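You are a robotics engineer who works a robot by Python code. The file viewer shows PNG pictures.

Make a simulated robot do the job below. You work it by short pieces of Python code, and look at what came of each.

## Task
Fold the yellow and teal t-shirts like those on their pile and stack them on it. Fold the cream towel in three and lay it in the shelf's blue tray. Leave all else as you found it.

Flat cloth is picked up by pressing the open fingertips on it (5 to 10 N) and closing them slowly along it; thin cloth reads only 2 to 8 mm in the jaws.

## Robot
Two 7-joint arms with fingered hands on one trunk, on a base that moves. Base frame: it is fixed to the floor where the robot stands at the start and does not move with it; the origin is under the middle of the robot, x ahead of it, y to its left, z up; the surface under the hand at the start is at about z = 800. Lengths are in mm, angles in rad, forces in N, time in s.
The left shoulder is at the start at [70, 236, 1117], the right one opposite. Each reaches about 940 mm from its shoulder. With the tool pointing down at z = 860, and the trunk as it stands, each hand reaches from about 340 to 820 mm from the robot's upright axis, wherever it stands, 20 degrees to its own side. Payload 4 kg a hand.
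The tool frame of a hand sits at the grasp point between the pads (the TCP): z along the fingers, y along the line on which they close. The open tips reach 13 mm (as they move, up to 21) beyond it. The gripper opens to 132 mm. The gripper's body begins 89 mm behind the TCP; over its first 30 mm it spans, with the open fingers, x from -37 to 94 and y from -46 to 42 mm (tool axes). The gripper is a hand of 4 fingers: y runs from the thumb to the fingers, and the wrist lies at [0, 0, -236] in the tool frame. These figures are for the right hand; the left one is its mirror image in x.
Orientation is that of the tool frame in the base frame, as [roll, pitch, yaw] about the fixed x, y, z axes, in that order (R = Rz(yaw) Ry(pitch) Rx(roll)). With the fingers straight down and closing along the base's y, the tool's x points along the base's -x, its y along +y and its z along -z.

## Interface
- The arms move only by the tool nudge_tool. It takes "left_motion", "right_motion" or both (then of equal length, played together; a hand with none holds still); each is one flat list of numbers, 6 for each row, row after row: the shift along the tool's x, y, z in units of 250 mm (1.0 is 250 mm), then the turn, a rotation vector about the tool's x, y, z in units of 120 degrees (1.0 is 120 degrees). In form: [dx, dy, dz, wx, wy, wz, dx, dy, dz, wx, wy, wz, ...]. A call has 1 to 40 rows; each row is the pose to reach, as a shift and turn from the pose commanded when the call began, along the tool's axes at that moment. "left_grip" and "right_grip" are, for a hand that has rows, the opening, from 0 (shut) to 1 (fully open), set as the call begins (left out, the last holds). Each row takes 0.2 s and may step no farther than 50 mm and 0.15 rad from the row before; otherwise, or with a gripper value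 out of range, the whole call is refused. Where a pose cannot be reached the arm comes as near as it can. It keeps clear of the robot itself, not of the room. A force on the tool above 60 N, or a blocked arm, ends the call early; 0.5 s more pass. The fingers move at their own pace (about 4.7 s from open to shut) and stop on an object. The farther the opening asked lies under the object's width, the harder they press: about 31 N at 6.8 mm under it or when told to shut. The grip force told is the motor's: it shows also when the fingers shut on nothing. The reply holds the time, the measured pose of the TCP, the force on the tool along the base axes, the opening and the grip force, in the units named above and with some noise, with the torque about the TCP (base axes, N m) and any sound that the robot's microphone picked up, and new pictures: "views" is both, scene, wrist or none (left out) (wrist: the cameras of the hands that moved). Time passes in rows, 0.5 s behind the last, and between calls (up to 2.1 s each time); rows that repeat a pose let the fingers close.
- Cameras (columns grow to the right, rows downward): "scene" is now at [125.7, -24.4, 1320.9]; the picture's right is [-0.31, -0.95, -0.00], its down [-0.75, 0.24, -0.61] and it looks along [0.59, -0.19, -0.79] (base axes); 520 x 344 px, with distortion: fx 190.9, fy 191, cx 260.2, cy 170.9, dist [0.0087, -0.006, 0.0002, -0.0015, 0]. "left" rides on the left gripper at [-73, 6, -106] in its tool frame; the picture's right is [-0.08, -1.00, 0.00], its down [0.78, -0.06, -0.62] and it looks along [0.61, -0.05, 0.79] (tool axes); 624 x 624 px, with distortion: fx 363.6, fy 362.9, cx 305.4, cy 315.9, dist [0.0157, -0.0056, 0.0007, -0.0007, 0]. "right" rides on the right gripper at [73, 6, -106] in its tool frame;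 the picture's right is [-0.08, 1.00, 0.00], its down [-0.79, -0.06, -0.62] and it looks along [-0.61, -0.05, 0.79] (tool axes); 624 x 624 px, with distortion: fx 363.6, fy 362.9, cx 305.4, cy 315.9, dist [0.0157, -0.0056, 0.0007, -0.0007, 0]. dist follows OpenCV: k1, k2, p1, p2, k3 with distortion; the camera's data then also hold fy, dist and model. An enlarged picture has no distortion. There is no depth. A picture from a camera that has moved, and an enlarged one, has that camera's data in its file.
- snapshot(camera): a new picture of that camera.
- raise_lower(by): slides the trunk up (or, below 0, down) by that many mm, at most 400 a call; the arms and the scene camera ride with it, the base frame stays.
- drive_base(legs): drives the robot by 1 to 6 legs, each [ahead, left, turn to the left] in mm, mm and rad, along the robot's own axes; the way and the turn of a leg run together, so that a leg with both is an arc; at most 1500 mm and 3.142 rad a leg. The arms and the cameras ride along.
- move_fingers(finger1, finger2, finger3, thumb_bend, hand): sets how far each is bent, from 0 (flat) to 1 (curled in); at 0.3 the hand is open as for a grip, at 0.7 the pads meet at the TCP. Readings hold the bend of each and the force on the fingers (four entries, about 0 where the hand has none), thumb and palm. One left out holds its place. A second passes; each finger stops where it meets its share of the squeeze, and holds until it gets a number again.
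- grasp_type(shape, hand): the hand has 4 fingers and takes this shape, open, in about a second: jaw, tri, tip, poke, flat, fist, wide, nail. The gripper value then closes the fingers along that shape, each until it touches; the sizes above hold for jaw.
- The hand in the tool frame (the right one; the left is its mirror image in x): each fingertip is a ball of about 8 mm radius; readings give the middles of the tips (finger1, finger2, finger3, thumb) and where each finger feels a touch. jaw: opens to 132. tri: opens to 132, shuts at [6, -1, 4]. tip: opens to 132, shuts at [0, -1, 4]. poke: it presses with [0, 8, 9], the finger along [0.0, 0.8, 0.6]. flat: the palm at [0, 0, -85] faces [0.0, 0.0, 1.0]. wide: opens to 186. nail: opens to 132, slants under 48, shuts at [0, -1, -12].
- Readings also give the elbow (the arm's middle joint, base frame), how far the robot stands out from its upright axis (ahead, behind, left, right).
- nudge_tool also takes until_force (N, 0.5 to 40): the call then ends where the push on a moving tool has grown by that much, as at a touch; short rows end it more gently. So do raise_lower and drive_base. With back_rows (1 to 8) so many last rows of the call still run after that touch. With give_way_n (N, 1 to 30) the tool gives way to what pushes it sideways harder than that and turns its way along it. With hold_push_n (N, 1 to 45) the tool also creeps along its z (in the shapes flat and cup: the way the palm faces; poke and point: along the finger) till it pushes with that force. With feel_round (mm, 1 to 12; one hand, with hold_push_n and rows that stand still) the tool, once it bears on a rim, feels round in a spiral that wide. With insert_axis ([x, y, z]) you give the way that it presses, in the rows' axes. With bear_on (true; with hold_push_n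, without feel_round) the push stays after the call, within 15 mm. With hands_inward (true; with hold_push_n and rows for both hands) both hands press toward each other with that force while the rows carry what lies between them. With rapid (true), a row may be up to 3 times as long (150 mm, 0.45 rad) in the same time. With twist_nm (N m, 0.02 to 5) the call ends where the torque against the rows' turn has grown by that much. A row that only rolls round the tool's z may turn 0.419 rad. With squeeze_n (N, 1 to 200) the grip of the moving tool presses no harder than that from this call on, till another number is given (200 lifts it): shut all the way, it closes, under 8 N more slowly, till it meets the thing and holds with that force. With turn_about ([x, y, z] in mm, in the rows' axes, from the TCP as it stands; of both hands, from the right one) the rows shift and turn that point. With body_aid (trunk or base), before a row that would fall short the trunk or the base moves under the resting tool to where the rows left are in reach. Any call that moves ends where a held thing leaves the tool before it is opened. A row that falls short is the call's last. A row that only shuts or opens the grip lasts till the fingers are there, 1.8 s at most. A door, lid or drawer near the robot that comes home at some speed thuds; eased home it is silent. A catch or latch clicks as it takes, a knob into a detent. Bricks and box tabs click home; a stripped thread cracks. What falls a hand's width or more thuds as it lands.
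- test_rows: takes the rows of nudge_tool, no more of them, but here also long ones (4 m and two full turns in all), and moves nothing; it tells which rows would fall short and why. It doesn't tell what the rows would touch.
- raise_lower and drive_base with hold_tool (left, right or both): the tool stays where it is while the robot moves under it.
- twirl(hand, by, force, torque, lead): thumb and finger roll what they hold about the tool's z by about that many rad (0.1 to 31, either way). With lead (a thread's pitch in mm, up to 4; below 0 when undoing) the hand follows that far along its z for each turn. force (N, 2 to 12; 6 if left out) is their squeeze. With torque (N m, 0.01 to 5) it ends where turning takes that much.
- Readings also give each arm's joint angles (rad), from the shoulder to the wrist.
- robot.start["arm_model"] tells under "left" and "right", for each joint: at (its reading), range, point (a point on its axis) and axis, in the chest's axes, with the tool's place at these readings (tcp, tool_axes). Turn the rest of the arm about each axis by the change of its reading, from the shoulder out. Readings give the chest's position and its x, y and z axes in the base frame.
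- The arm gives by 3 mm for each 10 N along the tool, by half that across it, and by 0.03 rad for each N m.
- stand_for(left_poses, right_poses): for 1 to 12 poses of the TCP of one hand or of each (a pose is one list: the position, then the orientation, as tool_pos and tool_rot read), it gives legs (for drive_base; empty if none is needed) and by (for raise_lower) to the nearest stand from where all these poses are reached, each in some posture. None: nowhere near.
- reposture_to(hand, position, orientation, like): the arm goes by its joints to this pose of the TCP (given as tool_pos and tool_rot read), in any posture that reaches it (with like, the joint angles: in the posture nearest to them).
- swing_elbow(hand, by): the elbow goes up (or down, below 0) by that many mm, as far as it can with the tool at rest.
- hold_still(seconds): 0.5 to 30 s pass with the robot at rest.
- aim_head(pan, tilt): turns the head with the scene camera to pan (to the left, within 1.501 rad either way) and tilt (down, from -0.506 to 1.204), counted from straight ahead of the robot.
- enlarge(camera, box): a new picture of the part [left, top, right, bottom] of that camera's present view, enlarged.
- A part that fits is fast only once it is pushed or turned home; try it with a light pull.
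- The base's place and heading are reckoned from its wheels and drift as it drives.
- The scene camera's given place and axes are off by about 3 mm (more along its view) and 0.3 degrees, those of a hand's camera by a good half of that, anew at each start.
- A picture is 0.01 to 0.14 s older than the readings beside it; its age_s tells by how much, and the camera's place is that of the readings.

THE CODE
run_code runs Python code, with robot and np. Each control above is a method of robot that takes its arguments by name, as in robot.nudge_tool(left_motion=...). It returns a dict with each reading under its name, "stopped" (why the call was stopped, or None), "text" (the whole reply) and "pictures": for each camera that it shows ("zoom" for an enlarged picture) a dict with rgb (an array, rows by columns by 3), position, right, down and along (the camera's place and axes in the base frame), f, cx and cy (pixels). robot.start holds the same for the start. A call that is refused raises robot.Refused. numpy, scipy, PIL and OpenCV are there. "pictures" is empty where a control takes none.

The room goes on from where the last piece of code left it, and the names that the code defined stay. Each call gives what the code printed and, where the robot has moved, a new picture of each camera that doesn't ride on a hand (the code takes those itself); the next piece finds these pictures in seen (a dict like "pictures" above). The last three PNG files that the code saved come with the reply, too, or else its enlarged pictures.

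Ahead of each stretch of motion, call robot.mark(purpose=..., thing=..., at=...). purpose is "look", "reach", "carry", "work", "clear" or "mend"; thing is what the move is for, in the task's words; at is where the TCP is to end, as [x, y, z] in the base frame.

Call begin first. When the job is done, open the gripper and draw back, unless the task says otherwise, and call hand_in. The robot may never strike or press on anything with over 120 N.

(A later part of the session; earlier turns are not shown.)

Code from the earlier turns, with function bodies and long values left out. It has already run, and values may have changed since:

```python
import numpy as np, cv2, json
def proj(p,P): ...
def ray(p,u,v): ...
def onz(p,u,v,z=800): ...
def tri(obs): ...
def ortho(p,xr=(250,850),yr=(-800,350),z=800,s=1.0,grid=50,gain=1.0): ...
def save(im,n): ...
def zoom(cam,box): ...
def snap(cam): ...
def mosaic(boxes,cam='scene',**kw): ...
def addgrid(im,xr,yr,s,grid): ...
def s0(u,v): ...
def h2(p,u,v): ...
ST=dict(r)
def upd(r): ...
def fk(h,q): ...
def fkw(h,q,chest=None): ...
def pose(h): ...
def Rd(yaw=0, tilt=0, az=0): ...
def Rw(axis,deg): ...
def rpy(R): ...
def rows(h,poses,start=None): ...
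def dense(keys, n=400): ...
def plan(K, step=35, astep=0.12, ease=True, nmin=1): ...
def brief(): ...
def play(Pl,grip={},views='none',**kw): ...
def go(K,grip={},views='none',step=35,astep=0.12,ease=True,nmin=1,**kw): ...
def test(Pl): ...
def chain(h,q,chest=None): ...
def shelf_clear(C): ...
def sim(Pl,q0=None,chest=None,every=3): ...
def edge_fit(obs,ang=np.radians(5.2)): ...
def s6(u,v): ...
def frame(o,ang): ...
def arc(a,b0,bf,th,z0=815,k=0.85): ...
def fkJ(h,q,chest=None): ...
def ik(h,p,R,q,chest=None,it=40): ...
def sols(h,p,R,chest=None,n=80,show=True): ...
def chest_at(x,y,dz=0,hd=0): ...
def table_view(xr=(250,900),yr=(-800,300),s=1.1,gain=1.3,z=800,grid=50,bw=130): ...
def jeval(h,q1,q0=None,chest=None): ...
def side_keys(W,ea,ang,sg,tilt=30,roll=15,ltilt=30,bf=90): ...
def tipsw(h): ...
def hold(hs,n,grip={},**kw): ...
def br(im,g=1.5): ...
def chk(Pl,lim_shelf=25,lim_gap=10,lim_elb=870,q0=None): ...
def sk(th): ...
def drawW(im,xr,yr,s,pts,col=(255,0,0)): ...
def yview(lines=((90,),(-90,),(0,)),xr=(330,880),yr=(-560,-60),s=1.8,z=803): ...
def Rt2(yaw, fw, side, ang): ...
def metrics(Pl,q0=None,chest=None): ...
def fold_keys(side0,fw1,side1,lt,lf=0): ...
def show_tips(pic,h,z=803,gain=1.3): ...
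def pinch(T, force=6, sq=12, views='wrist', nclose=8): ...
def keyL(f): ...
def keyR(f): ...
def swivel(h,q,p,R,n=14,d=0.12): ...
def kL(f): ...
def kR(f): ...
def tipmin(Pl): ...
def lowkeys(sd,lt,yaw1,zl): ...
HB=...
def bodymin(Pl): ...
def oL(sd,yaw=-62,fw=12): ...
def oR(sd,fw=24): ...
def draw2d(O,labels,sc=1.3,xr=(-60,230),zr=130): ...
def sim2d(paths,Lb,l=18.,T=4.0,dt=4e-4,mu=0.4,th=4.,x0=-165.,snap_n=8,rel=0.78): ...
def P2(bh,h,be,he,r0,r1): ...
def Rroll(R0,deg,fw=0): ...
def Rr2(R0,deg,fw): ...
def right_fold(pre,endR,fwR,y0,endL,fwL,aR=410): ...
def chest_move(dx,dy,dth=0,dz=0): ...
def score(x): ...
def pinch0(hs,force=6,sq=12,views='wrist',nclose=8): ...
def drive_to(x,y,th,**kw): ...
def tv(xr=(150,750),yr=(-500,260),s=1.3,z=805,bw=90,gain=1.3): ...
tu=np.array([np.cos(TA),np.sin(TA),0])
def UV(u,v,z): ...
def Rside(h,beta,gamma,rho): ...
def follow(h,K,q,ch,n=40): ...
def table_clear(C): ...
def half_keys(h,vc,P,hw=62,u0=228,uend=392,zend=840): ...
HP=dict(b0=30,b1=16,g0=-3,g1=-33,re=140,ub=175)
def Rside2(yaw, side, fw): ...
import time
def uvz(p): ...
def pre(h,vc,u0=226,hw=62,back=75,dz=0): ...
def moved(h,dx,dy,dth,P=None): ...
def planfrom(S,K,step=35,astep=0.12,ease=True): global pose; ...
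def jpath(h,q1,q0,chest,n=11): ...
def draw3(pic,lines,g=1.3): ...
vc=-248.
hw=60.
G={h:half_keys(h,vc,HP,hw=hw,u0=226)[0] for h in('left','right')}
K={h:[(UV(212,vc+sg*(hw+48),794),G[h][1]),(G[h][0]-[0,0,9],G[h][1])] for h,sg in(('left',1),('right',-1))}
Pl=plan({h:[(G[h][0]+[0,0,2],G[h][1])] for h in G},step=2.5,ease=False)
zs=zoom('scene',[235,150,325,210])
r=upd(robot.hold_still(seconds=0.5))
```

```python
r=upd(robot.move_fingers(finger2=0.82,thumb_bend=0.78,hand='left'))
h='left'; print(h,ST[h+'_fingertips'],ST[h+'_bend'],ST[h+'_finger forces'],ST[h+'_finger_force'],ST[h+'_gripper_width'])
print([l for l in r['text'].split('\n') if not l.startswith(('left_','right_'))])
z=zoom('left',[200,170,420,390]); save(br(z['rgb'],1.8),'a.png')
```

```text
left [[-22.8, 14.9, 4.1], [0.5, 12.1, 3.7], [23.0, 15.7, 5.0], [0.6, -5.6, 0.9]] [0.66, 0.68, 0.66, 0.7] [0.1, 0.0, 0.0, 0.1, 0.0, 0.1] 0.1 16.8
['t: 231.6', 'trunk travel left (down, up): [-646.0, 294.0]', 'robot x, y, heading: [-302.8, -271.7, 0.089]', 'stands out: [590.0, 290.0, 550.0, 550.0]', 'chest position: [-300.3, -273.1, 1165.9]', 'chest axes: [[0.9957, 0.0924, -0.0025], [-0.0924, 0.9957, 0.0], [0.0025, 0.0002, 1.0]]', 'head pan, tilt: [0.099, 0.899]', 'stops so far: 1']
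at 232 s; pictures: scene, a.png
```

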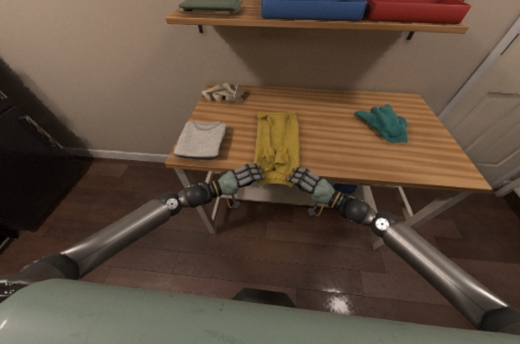

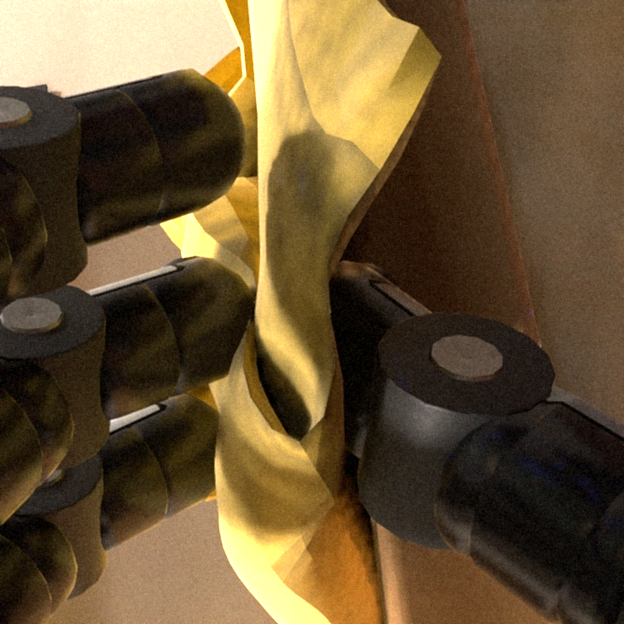

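```python
robot.mark(purpose='work',thing='yellow t-shirt: fold in half',at=half_keys('left',vc,HP,hw=hw)[-1][0].tolist())
A0=table_view((180,700),(-360,-60),1.6,z=803,bw=90)
Pl=plan({h:[(UV(208,vc+sg*hw,814),Rside(h,30,-3,-4))] for h,sg in(('left',1),('right',-1))},step=7)
r=play(Pl,views='wrist'); brief()
for h in G: print(h,ST[h+'_fingertips'],ST[h+'_bend'],ST[h+'_finger forces'])
A1=table_view((180,700),(-360,-60),1.6,z=803,bw=90)
save(np.hstack([A0,A1]),'b.png')
save(np.hstack([br(r['pictures'][h]['rgb'],1.4) for h in G]),'a.png')
```

```text
left [ 224. -169.  814.] F [0.4, -0.7, 0.5] w 16.8 gf 0.0 q [ 0.16  0.78 -0.68  1.81 -0.26  0.32  0.56] elb [-211.0, 203.1, 912.8]
right [ 235. -287.  814.] F [0.4, 0.9, 0.3] w 16.8 gf 0.1 q [ 0.15  0.79 -0.66  1.81 -0.27  0.32  0.55] elb [-127.9, -728.9, 914.9]
left [[-22.8, 14.9, 4.1], [0.5, 12.1, 3.7], [23.0, 15.7, 5.0], [0.6, -5.6, 0.9]] [0.66, 0.68, 0.66, 0.7] [0.0, 0.1, 0.0, 0.0, 0.0, 0.0]
right [[22.6, 15.6, 5.3], [0.0, 12.6, 4.4], [-23.0, 14.6, 5.7], [0.7, -7.4, 2.6]] [0.66, 0.68, 0.66, 0.7] [0.0, 0.1, 0.0, 0.0, 0.0, 0.1]
at 233 s; pictures: scene, b.png, a.png
```

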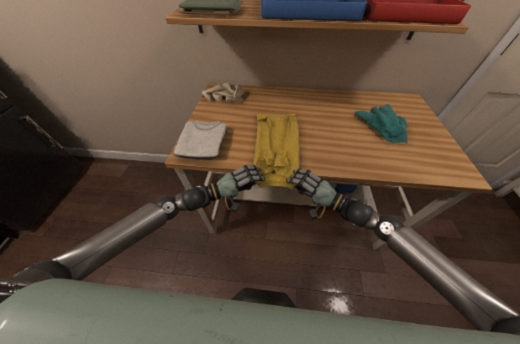

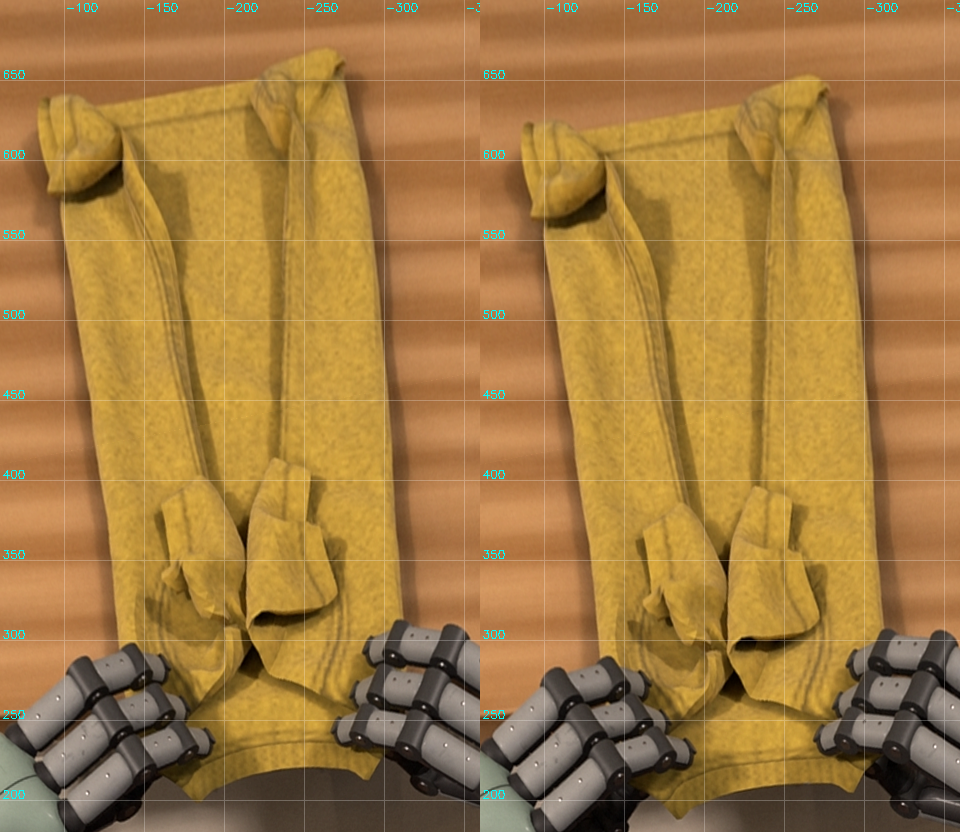

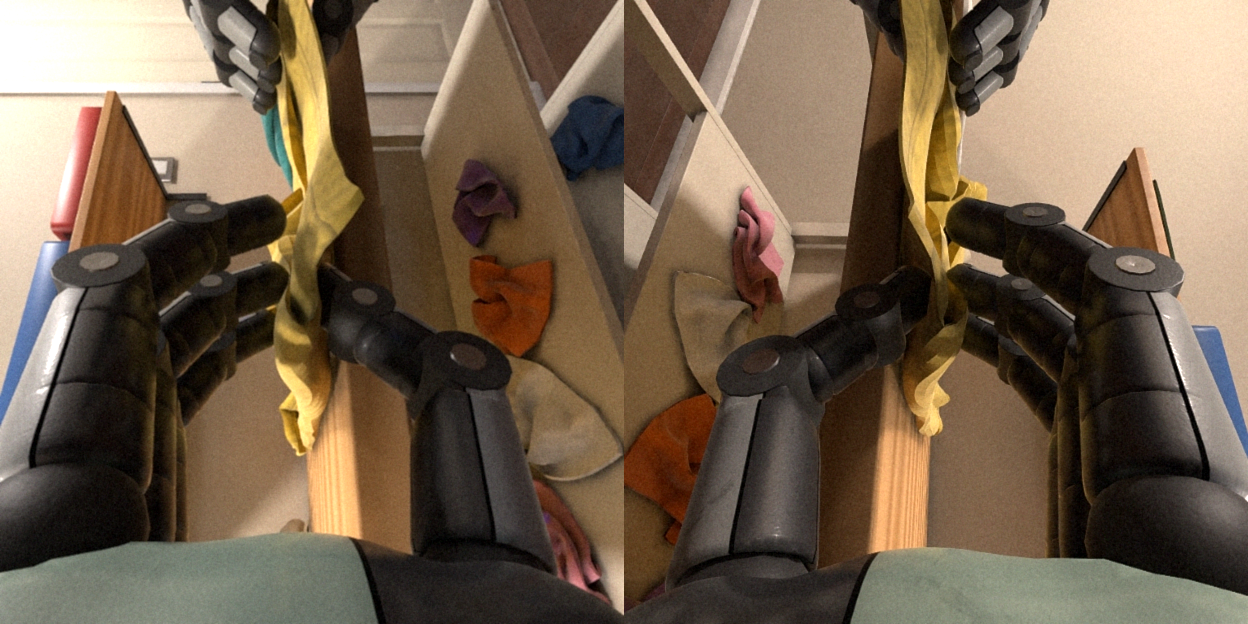

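```python
def hk(h,u,z,f,k,vc=vc,hw=hw,P=HP):
    sg=1 if h=='right' else -1
    return (UV(u,vc-sg*hw,z),Rside(h,P['b0']+(P['b1']-P['b0'])*f,P['g0']+(P['g1']-P['g0'])*f,-12+(P['re']+12)*k))
KK=[(200,870,.1,.2),(190,950,.25,.36),(180,1012,.4,.48)]
Pl=plan({h:[hk(h,*k) for k in KK] for h in G},step=24,astep=0.11)
if chk(Pl):
    r=play(Pl,views='wrist'); brief()
    pl,pr=r['pictures']['left'],r['pictures']['right']
    save(np.hstack([br(pl['rgb'],1.3),br(pr['rgb'],1.3)]),'a.png')
    zs=zoom('scene',[225,90,345,190]); save(br(zs['rgb'],1.4),'b.png')
```

```text
n 13 {'gap': 185, 'shelf': 442, 'elb': 913, 'err': 0} OK 
left [ 198. -171. 1012.] F [0.3, -0.5, 0.2] w 16.4 gf 0.1 q [ 0.44  0.94 -0.39  2.26 -0.76  0.02  2.27] elb [-163.0, 249.9, 984.1]
right [ 208. -290. 1012.] F [0.2, 0.8, 0.0] w 16.8 gf 0.1 q [ 0.42  0.95 -0.36  2.26 -0.77  0.04  2.27] elb [-73.9, -767.1, 985.9]
at 237 s; pictures: scene, a.png, b.png
```

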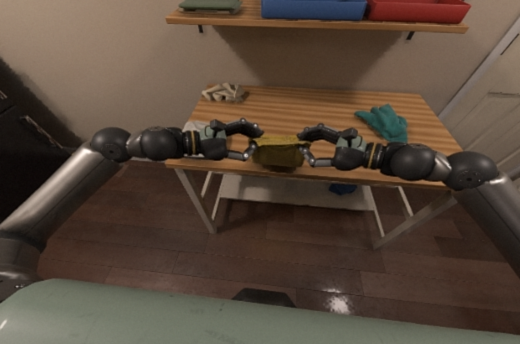

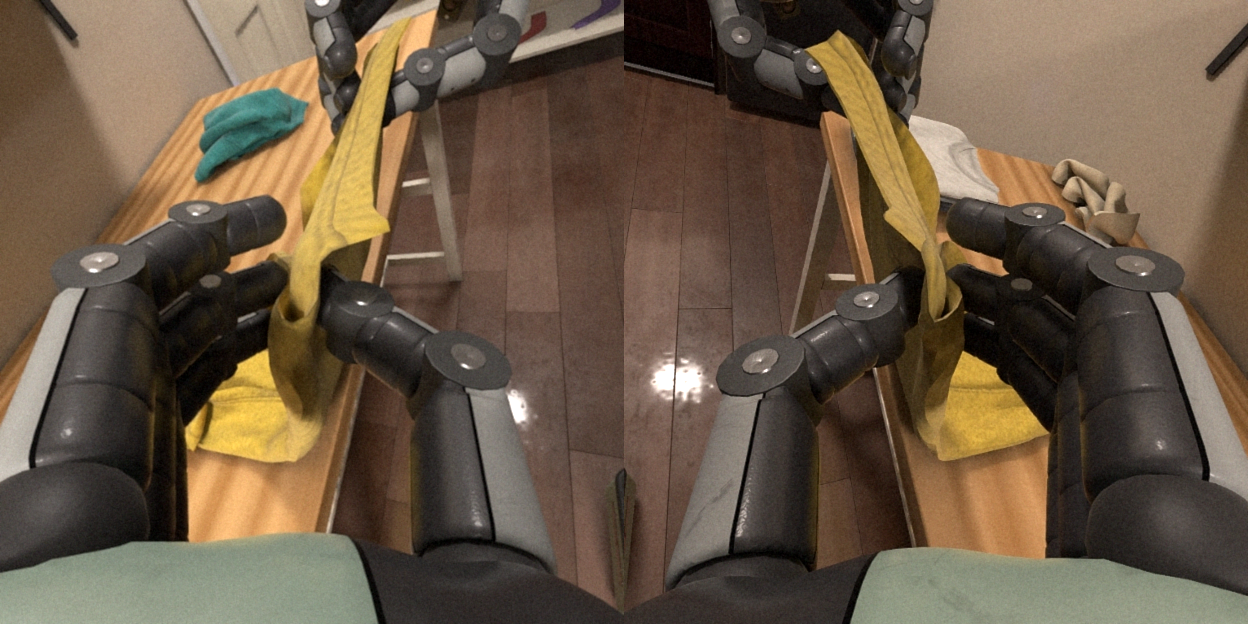

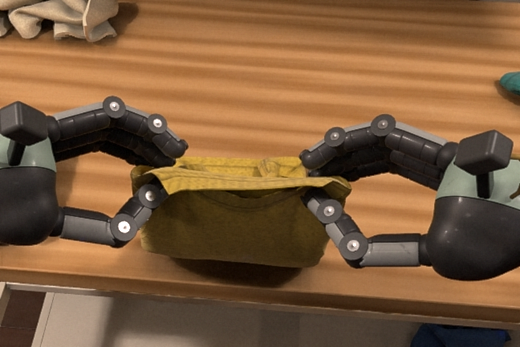

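```python
for a in [(160,158),(240,158),(300,159)]: print('hem scene',uvz(onz(zs,*a,803)))
for a in [(143,250),(322,262)]: print('touch scene',uvz(onz(zs,*a,805)))
for a in [(190,448),(290,460),(200,420)]: print('left',uvz(onz(pl,*a,803)))
for a in [(425,432),(320,460)]: print('right',uvz(onz(pr,*a,803)))
print('edge',uvz(onz(pl,322,520,798)),uvz(onz(pr,292,520,798)))
z3=zoom('scene',[245,122,315,170]); save(br(z3['rgb'],1.5),'b.png')
```

```text
hem scene [ 444.2 -153.9  803. ]
hem scene [ 454.5 -255.5  803. ]
hem scene [ 460.4 -331.7  803. ]
touch scene [ 286.2 -152.8  805. ]
touch scene [ 288.9 -352.9  805. ]
left [ 398.2 -144.7  803. ]
left [ 282.9 -157.   803. ]
left [ 400.6 -173.4  803. ]
right [ 412.9 -336.1  803. ]
right [ 282.4 -338.3  803. ]
edge [ 242.9 -120.5  798. ] [ 246.2 -375.8  798. ]
at 237 s; pictures: b.png
```

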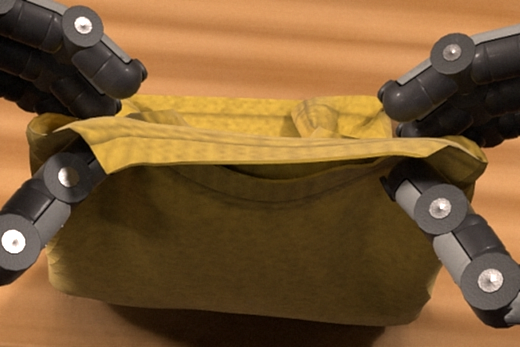

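```python
def simE(paths,Lb,L=400.,tail=45.,l=15.,T=5.0,dt=3e-4,mu=0.4,th=6.,edge=246.,snap_n=10,rel=0.85,u0=226.,mul=0.6):
    # paths: B x K x (u,z,angle); starts flat, grip at u0; node 0 = hem
    paths=np.array(paths,float); B=len(paths); Lb=np.broadcast_to(np.array(Lb,float),(B,))
    ng=int(round(L/l)); l=L/ng; nt=int(round(tail/l)); N=ng+1+nt
    X=np.zeros((B,N,2)); X[:,:,0]=u0+l*(ng-np.arange(N)); V=np.zeros_like(X)
    g=9810.; ks=8e5; kb=(g*Lb**3/l**4)[:,None,None]; n=int(T/dt); out=[]; K=paths.shape[1]
    I,J=np.meshgrid(np.arange(N),np.arange(N-1),indexing='ij'); mask=((J<I-2)|(J>I+1))[None]
    for s in range(n+1):
        held=s<rel*n
        u=min(1,s/(0.8*n))*(K-1); k=min(int(u),K-2); P=paths[:,k]+(u-k)*(paths[:,k+1]-paths[:,k])
        a=np.radians(P[:,2]); dirv=np.stack([np.cos(a),-np.sin(a)],1)
        if held: X[:,ng]=P[:,:2]-[0,800]
        F=np.zeros_like(X); F[...,1]-=g
        D=X[:,1:]-X[:,:-1]; ln=np.linalg.norm(D,axis=2,keepdims=True); f=ks*(ln-l)*D/ln; F[:,:-1]+=f; F[:,1:]-=f
        c=kb*(X[:,:-2]-2*X[:,1:-1]+X[:,2:]); F[:,:-2]-=c; F[:,1:-1]+=2*c; F[:,2:]-=c
        if held: F[:,ng-1]+=2*kb[:,0]*(X[:,ng]+l*dirv-X[:,ng-1])
        if s%4==0:
            w=X[:,:,None]-X[:,None,:-1]; t=np.clip((w*D[:,None]).sum(3)/l**2,0,1); d=w-t[...,None]*D[:,None]; dn=np.linalg.norm(d,axis=3)+1e-6
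            pen=np.maximum(0,th-dn)*mask*3e4; fc=pen[...,None]*d/dn[...,None]
            Fc=fc.sum(2); Fc[:,:-1]-=(fc*(1-t)[...,None]).sum(1); Fc[:,1:]-=(fc*t[...,None]).sum(1); Nc=pen.sum(2)
        F+=Fc; hgt=-np.maximum(0,edge-X[...,0])**2/20
        Nt=np.maximum(0,hgt-X[...,1])*2e5*(X[...,0]>edge-14); F[...,1]+=Nt-(Nt>0)*200*V[...,1]
        V+=dt*(F-12*V); fr=dt*(mu*Nt+mul*Nc); V[...,0]-=np.clip(V[...,0],-fr,fr)
        if held: V[:,ng]=0
        X+=dt*V
        if s%(n//snap_n)==0 and s>0: out.append(X.copy())
    return np.array(out)
def drawE(O,labels,sc=1.0,xr=(140,500),zr=(-50,260),cols=3):
    w=int((xr[1]-xr[0])*sc); h=int((zr[1]-zr[0])*sc); B=O.shape[1]; im=np.full((int(np.ceil(B/cols))*h,cols*w,3),255,np.uint8)
    for b in range(B):
        sub=np.full((h,w,3),255,np.uint8); px=lambda p:np.stack([(p[...,0]-xr[0])*sc,(zr[1]-p[...,1])*sc],-1).astype(np.int32)
        cv2.polylines(sub,[px(np.array([[246,-30.],[246,-2],[600,-2]]))],False,(255,150,150),1)
        for k in range(len(O)):
            last=k==len(O)-1; cv2.polylines(sub,[px(O[k,b])],False,(0,0,200) if last else (170,170,170),2 if last else 1,cv2.LINE_AA)
        F=O[-1,b]; cv2.putText(sub,labels[b]+' c=%.0f hem=%.0f col=%.0f'%(F[:,0].min(),F[0,0],F[-1,0]),(3,12),0,0.4,(0,0,0),1); im[(b//cols)*h:(b//cols+1)*h,(b%cols)*w:(b%cols+1)*w]=sub
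    return im
done=[(226,802,0),(208,814,0),(200,870,18),(190,950,43),(180,1012,61)]
cand={'high':[(170,1025,70),(260,1035,88),(335,985,114),(380,910,134),(385,840,140)],
      'low':[(165,1025,70),(215,1000,92),(285,955,118),(345,895,135),(382,838,140)],
      'mid':[(165,1025,70),(235,1015,92),(305,970,118),(360,900,135),(382,838,140)]}
PP=[];LB=[];LL=[]
for Lb in (35,50,65):
    for k,v in cand.items(): PP.append(done+v); LB.append(Lb); LL.append('%s %d'%(k,Lb))
t=time.time(); O=simE(PP,LB,dt=2.5e-4); print(time.time()-t); save(drawE(O,LL),'a.png')
```

```text
3.9125614166259766
at 237 s; pictures: a.png
```

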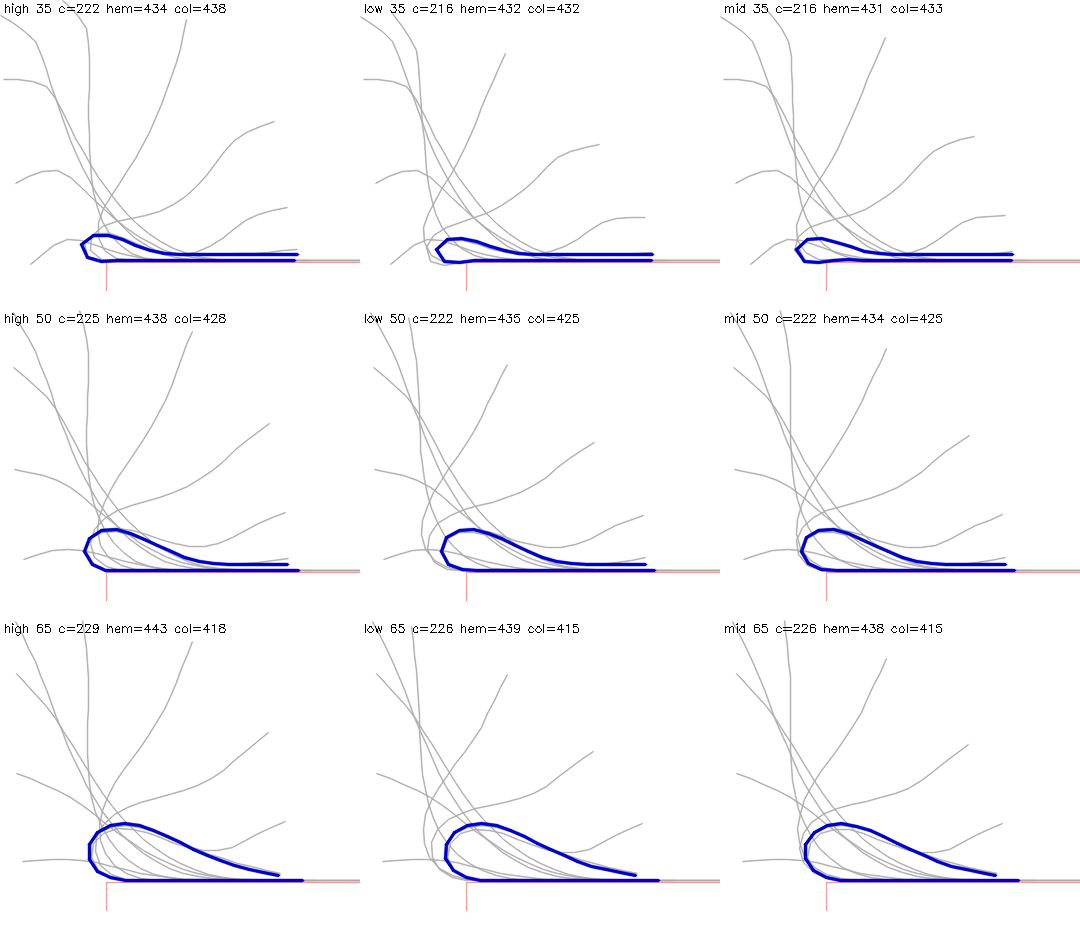

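```python
O=simE([done+[done[-1]]*2]*3,[35,45,55],dt=2.5e-4,T=3.0,rel=2); print('now hem',O[-1,:,0,0].round())
v=[(160,1032,70),(208,1002,92),(275,955,118),(338,893,135),(378,842,140)]
O=simE([done+v]*3,[35,45,55],dt=2.5e-4); save(drawE(O,['35','45','55']),'a.png')
KK=[(160,1032,.47,.54),(208,1002,.6,.68),(275,955,.75,.85),(338,893,.92,.96),(378,846,1,1)]
Pl=plan({h:[hk(h,*k) for k in KK] for h in G},step=24,astep=0.11); chk(Pl); sim(Pl); print(tipmin(Pl),bodymin(Pl))
for h in G: print([uvz(t) for t in (np.array(ST[h+'_fingertips'])@Pl[h][-1][1].T+Pl[h][-1][0])])
print(HB)
```

```text
now hem [453. 455. 458.]
n 18 {'gap': 175, 'shelf': 296, 'elb': 945, 'err': 0} OK 
0 gap 189 | l err 0 shelf 447 elb [-162.  253.  987.] q [ 0.5  0.9 -0.4  2.3 -0.8  0.   2.3] | r err 0 shelf 447 elb [ -75. -769.  991.] q [ 0.4  1.  -0.3  2.3 -0.8  0.   2.3]
3 gap 187 | l err 0 shelf 440 elb [-141.  250.  994.] q [ 0.6  0.9 -0.4  2.3 -0.9  0.   2.7] | r err 0 shelf 440 elb [ -56. -762.  997.] q [ 0.5  0.9 -0.4  2.3 -0.9  0.   2.7]
6 gap 185 | l err 0 shelf 397 elb [-106.  227.  986.] q [ 0.7  0.8 -0.5  2.  -1.   0.   2.9] | r err 0 shelf 397 elb [ -23. -733.  988.] q [ 0.6  0.8 -0.5  2.  -1.   0.1  2.9]
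9 gap 183 | l err 0 shelf 360 elb [-64. 161. 947.] q [ 0.7  0.6 -0.3  1.8 -1.3 -0.1  2.9] | r err 0 shelf 360 elb [   8. -660.  948.] q [ 0.7  0.6 -0.3  1.8 -1.3 -0.   2.9]
12 gap 180 | l err 0 shelf 332 elb [-29. 130. 956.] q [ 0.8  0.4 -0.4  1.4 -1.3 -0.1  2.9] | r err 0 shelf 332 elb [  38. -623.  957.] q [ 0.8  0.5 -0.3  1.4 -1.4 -0.1  2.9]
15 gap 176 | l err 0 shelf 304 elb [  7. 105. 980.] q [ 0.9  0.4 -0.4  1.1 -1.3 -0.1  2.8] | r err 0 shelf 304 elb [  69. -591.  981.] q [ 0.9  0.4 -0.4  1.1 -1.3 -0.1  2.8]
17 gap 175 | l err 0 shelf 296 elb [ 18.  96. 990.] q [ 0.9  0.3 -0.5  0.9 -1.3 -0.1  2.8] | r err 0 shelf 296 elb [  79. -581.  991.] q [ 0.9  0.4 -0.5  0.9 -1.3 -0.1  2.8]
{'left': 813, 'right': 813} {'left': 827, 'right': 827}
[array([ 405.4, -185.5,  846.5]), array([ 386.3, -184.2,  835.2]), array([ 367.9, -180.1,  820.8]), array([ 374.9, -191.9,  848.8])]
[array([ 405.9, -309.9,  845.3]), array([ 385.4, -311.7,  835.5]), array([ 367.5, -314.7,  821.1]), array([ 375.5, -301.5,  849.7])]
[[ -40.  -46.  -89.]
 [ -40.  -46. -138.]
 [ -40.   42.  -89.]
 [ -40.   42. -138.]
 [  40.  -46.  -89.]
 [  40.  -46. -138.]
 [  40.   42.  -89.]
 [  40.   42. -138.]
 [ -12.  -58.  -45.]
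 [ -12.   58.  -45.]
 [  12.  -58.  -45.]
 [  12.   58.  -45.]
 [ -45.  -45. -236.]
 [ -45.   45. -236.]
 [  45.  -45. -236.]
 [  45.   45. -236.]]
at 237 s; pictures: scene, a.png
```

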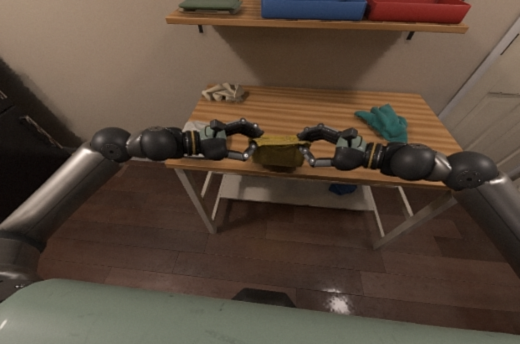

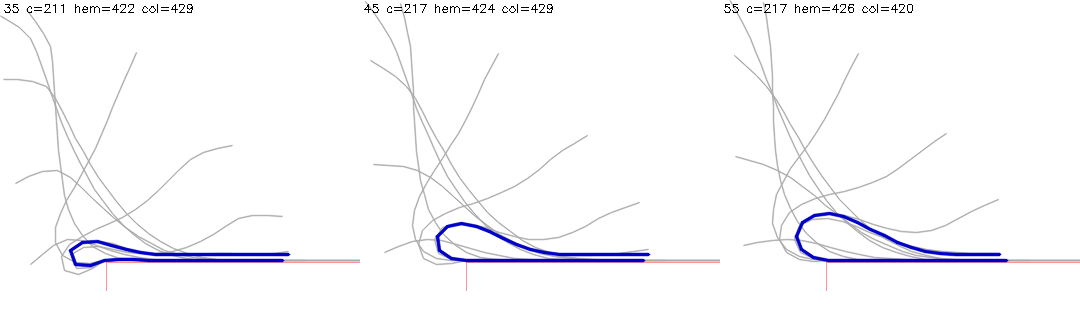

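```python
Pl=plan({h:[hk(h,*k,vc=-248+3*k[2]) for k in KK] for h in G},step=22,astep=0.10)
if chk(Pl):
    r=play(Pl,views='wrist'); brief()
    pl,pr=r['pictures']['left'],r['pictures']['right']
    save(np.hstack([br(pl['rgb'],1.3),br(pr['rgb'],1.3)]),'a.png')
    zs=zoom('scene',[230,120,325,190]); save(br(zs['rgb'],1.4),'b.png')
```

```text
n 19 {'gap': 175, 'shelf': 296, 'elb': 953, 'err': 0} OK 
left [ 393. -150.  845.] F [-0.3, -0.8, 0.5] w 15.6 gf 0.0 q [ 0.97  0.43 -0.67  1.01 -1.22  0.08  2.92] elb [14.1, 119.0, 1004.0]
right [ 404. -270.  846.] F [0.1, 0.9, 0.2] w 16.8 gf 0.0 q [ 0.96  0.44 -0.65  1.03 -1.21  0.07  2.92] elb [77.0, -604.0, 1001.1]
at 241 s; pictures: scene, a.png, b.png
```

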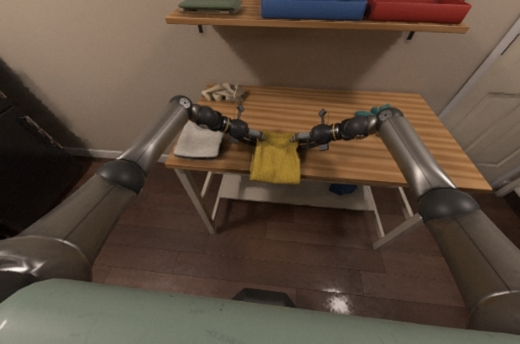

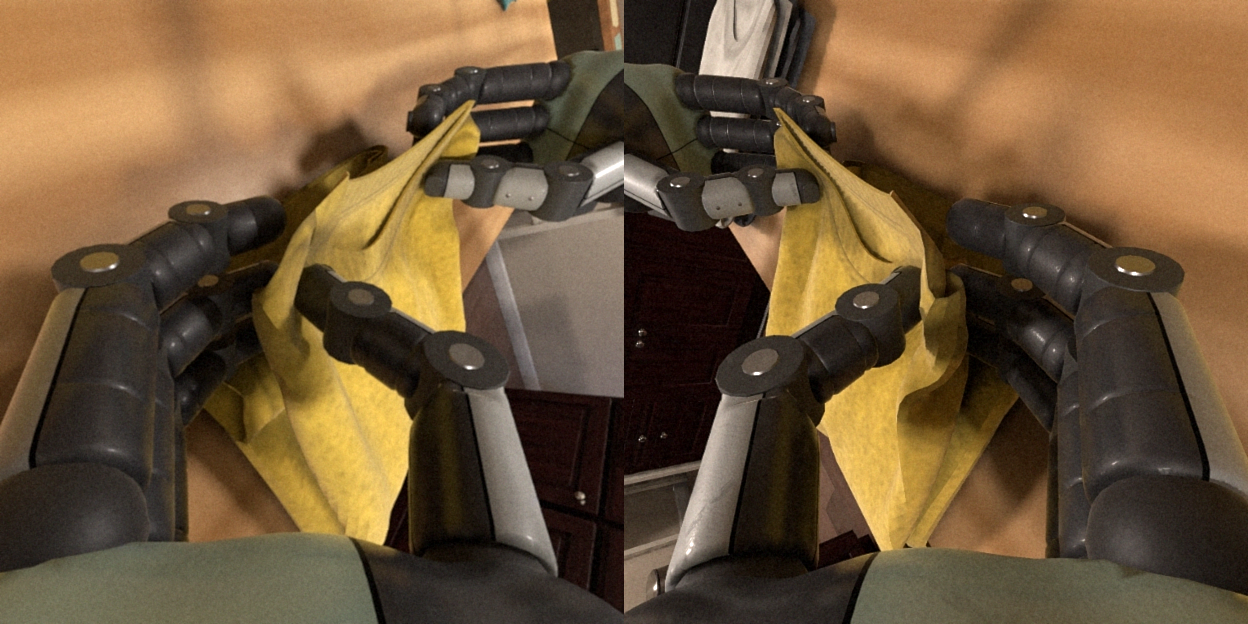

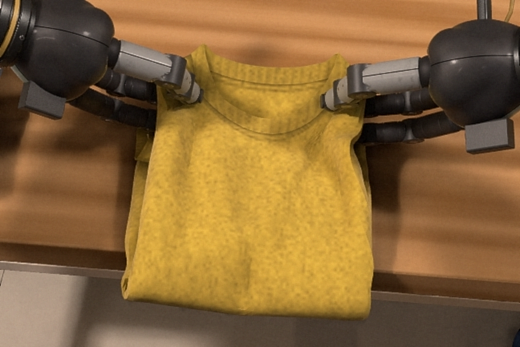

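```python
print('hem R',uvz(onz(pl,385,148,808)),uvz(onz(pl,300,195,803)),'hem L',uvz(onz(pr,224,162,808)),uvz(onz(pr,320,205,803)))
print('Lcol',uvz(tri([(pr,152,108),(zs,204,44)])[0]),'Rcol',uvz(tri([(pl,473,100),(zs,345,55)])[0]))
for a in [(125,298),(368,318),(135,160),(372,200)]: print(uvz(onz(zs,*a,805)))
for a in [(143,200),(155,130),(360,150)]: print(uvz(onz(zs,*a,820)))
```

```text
hem R [ 400.  -333.2  808. ] [ 402.5 -248.5  803. ] hem L [ 393.4 -158.4  808. ] [ 401.9 -249.8  803. ]
Lcol [ 407.3 -199.9  874.1] Rcol [ 405.9 -312.3  872.7]
[ 201.3 -160.2  805. ]
[ 201.5 -336.9  805. ]
[ 340.4 -149.8  805. ]
[ 315.9 -342.9  805. ]
[ 284.4 -163.7  820. ]
[ 361.6 -164.2  820. ]
[ 355.6 -331.9  820. ]
at 241 s; pictures: none, as the robot has not moved
```

```python
vc=-247.
robot.mark(purpose='clear',thing='yellow t-shirt',at=UV(300,vc+145,900).tolist())
for h in ('left','right'):
    r=upd(robot.move_fingers(finger2=0.655,finger1=0.655,finger3=0.655,thumb_bend=0.48,hand=h))
K={h:[hk(h,377,846,1,1,vc=-245,hw=85),hk(h,372,854,1,0.97,vc=-245,hw=122),hk(h,330,895,.7,.7,vc=vc,hw=148)] for h in G}
Pl=plan(K,step=16,astep=0.13); print(tipmin(Pl),bodymin(Pl))
if chk(Pl):
    r=play(Pl,views='wrist'); brief()
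    pl,pr=r['pictures']['left'],r['pictures']['right']
    save(np.hstack([br(pl['rgb'],1.2),br(pr['rgb'],1.2)]),'a.png')
    save(table_view((170,540),(-380,240),1.9,z=812,bw=80),'b.png')
```

```text
{'left': 811, 'right': 813} {'left': 826, 'right': 827}
n 12 {'gap': 191, 'shelf': 295, 'elb': 991, 'err': 0} OK 
left [337. -69. 895.] F [0.0, -0.6, 0.4] w 51.1 gf 0.1 q [ 0.75  0.74 -0.55  1.42 -1.11  0.27  2.31] elb [-73.0, 207.0, 990.1]
right [ 364. -363.  895.] F [0.1, 0.7, 0.5] w 51.1 gf 0.0 q [ 0.75  0.74 -0.54  1.41 -1.12  0.27  2.3 ] elb [10.1, -705.2, 990.1]
at 246 s; pictures: scene, a.png, b.png
```

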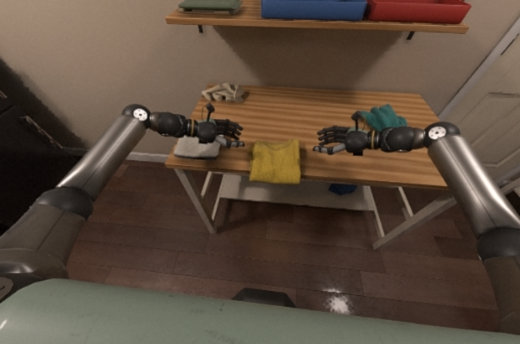

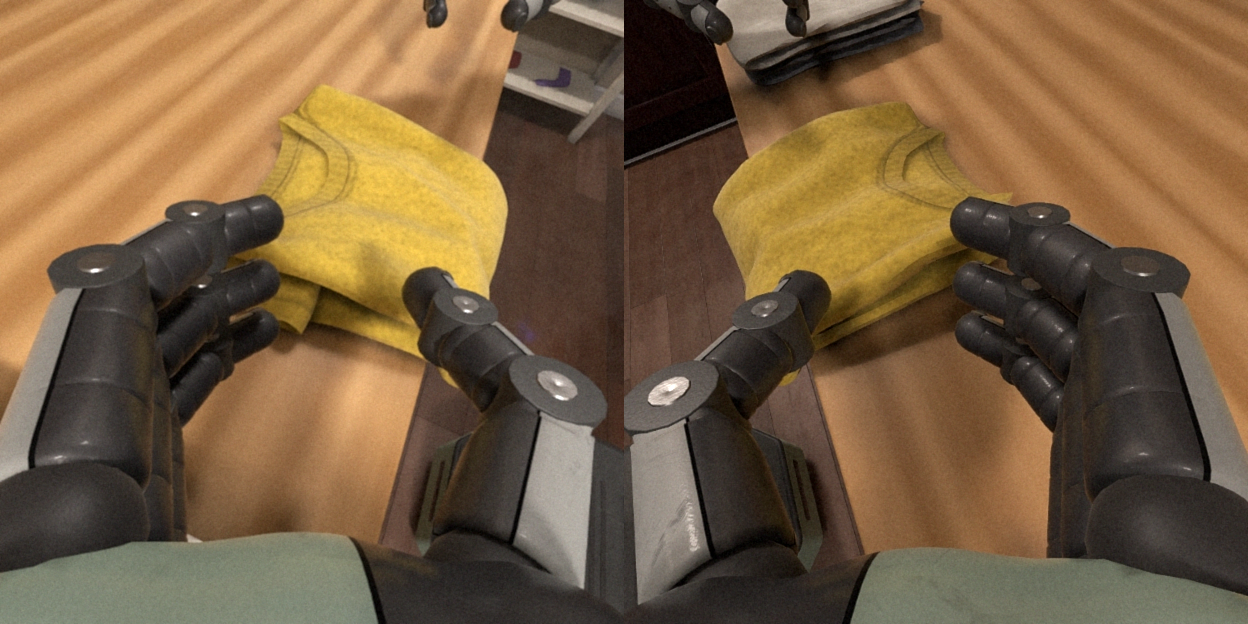

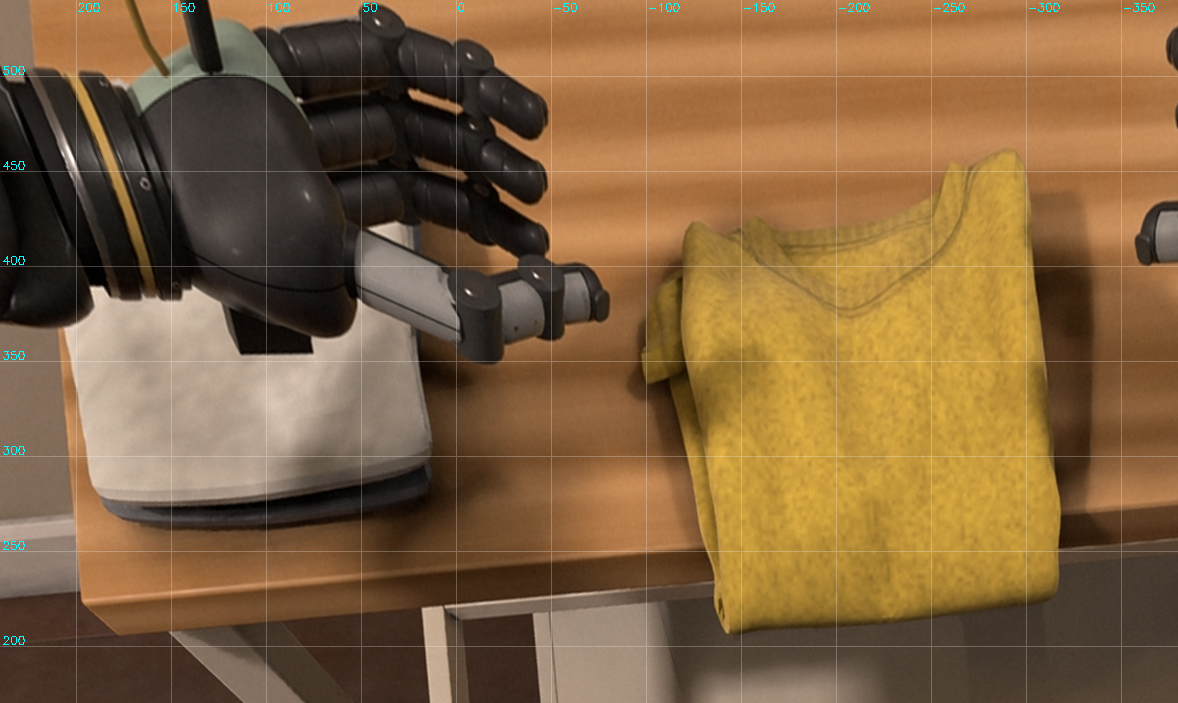

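```python
hw=62.
robot.mark(purpose='reach',thing='folded yellow t-shirt: fold end',at=UV(224,vc+hw,792).tolist())
for h in ('left','right'):
    r=upd(robot.move_fingers(finger2=0.5,finger1=0.5,finger3=0.5,hand=h))
K={h:[hk(h,255,888,.35,.33,vc=vc,hw=150),hk(h,203,835,.05,.05,vc=vc,hw=142),hk(h,204,795,0,0,vc=vc,hw=125)] for h in G}
Pl=plan(K,step=28,astep=0.13); print(tipmin(Pl),bodymin(Pl))
def tipclear(Pl,open_tips=None,edge=246):
    o={}
    for h,P in Pl.items():
        T=np.array(open_tips if open_tips is not None else ST[h+'_fingertips']); s=1 if h=='right' else -1
        B=np.vstack([HB,[[s*94,y,z] for y in(-12,24) for z in(-92,-122)]])
        def d(X): return np.hypot(np.maximum(0,edge-X@tu),np.maximum(0,np.maximum(X[:,2]-800,700-X[:,2])))
        o[h]=(round(float(min(d(T@R.T+p).min() for p,R in P)-8)),round(float(min(d(B@R.T+p).min() for p,R in P))))
    return o
print(tipclear(Pl))
if chk(Pl):
    r=play(Pl,views='wrist'); brief()
    pl,pr=r['pictures']['left'],r['pictures']['right']
    LN=[([UV(246,-50,800),UV(246,-450,800)],(255,0,0))]
    for h,sg in (('left',1),('right',-1)):
        LN.append(([UV(224,vc+sg*62,802)],(0,0,255))); LN.append(([UV(232,vc+sg*62,750)],(0,255,255)))
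    save(np.hstack([draw3(pl,LN),draw3(pr,LN)]),'a.png')
    zs=zoom('scene',[230,130,325,200]); save(draw3(zs,LN),'b.png')
```

```text
{'left': 743, 'right': 742} {'left': 738, 'right': 738}
{'left': (24, 45), 'right': (25, 45)}
n 17 {'gap': 316, 'shelf': 347, 'elb': 936, 'err': 0} OK 
left [ 214. -103.  794.] F [0.2, -0.5, 0.5] w 74.9 gf 0.1 q [ 0.12  0.89 -0.65  1.74 -0.24  0.49  0.44] elb [-227.0, 229.0, 938.0]
right [ 236. -352.  794.] F [0.3, 0.8, 0.6] w 74.5 gf 0.2 q [ 0.1   0.89 -0.62  1.73 -0.25  0.5   0.43] elb [-140.1, -755.0, 938.2]
at 253 s; pictures: scene, a.png, b.png
```

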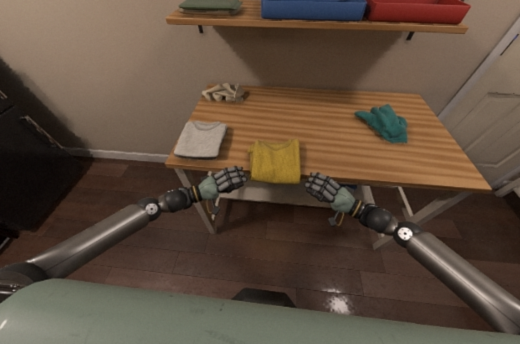

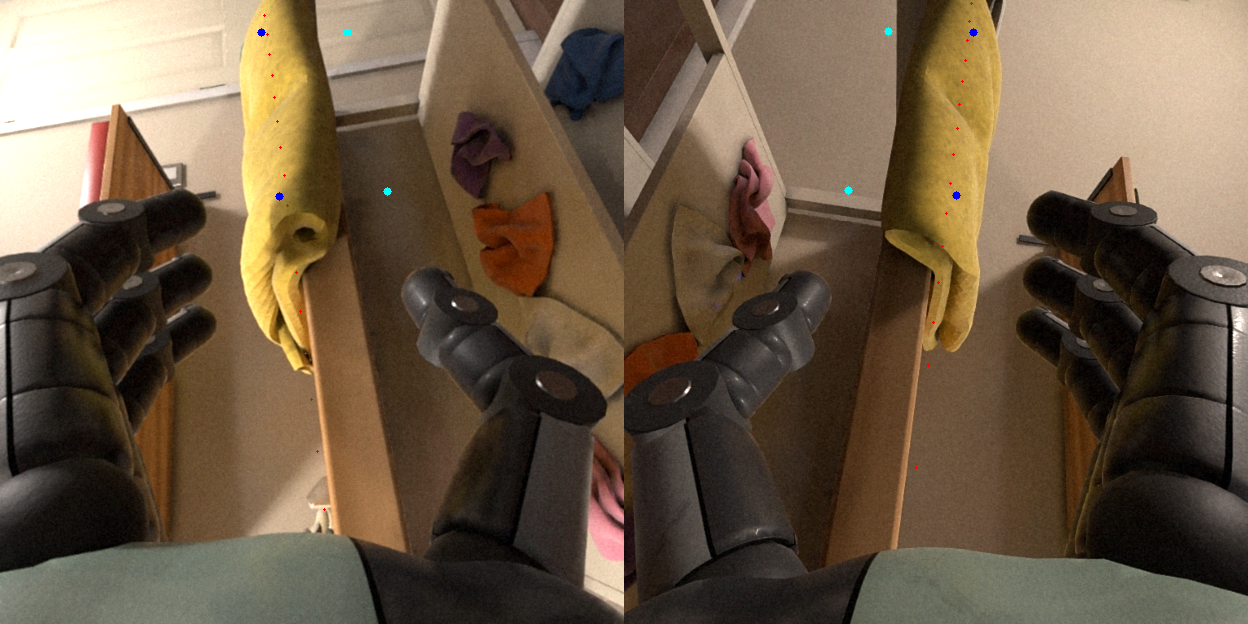

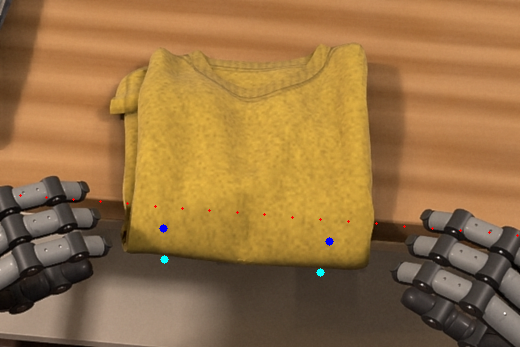

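```python
hw=63.
K={h:[hk(h,216,793,0,0,vc=vc,hw=100),hk(h,223,793,0,0,vc=vc,hw=hw)] for h in G}
Pl=plan(K,step=20); print(tipclear(Pl))
if chk(Pl):
    r=play(Pl)
    if not r['stopped']:
        for h in G: upd(robot.move_fingers(finger1=0.65,finger2=0.78,finger3=0.65,thumb_bend=0.78,hand=h))
        Pl=plan({h:[hk(h,223,805,0,0,vc=vc,hw=hw)] for h in G},step=2.5,ease=False)
        for h in Pl: Pl[h]+=[Pl[h][-1]]*2
        r=play(Pl,views='wrist'); brief()
        for h in G: print(h,ST[h+'_fingertips'],ST[h+'_bend'],ST[h+'_finger forces'])
        save(np.hstack([br(r['pictures'][h]['rgb'],1.3) for h in G]),'a.png')
        save(table_view((170,540),(-380,240),1.9,z=831,bw=80),'b.png')
```

```text
{'left': (5, 26), 'right': (6, 26)}
n 6 {'gap': 192, 'shelf': 521, 'elb': 909, 'err': 0} OK 
left [ 239. -164.  805.] F [0.1, -0.7, 0.4] w 17.9 gf 0.0 q [ 0.21  0.77 -0.7   1.74 -0.27  0.35  0.41] elb [-198.9, 200.0, 913.2]
right [ 250. -289.  806.] F [0.2, 1.1, 0.2] w 17.6 gf 0.0 q [ 0.18  0.77 -0.67  1.74 -0.27  0.36  0.41] elb [-118.9, -721.0, 911.9]
left [[-22.9, 18.2, 4.8], [0.3, 17.4, 2.7], [23.3, 17.3, 5.1], [-0.1, -5.0, 1.4]] [0.64, 0.66, 0.64, 0.71] [0.1, 0.1, 0.0, 0.0, 0.0, 0.1]
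right [[22.6, 16.9, 4.8], [0.0, 17.5, 1.5], [-22.6, 17.1, 5.5], [0.1, -5.1, -0.2]] [0.64, 0.66, 0.65, 0.71] [0.1, 0.0, 0.1, 0.0, 0.1, 0.1]
at 258 s; pictures: scene, a.png, b.png
```

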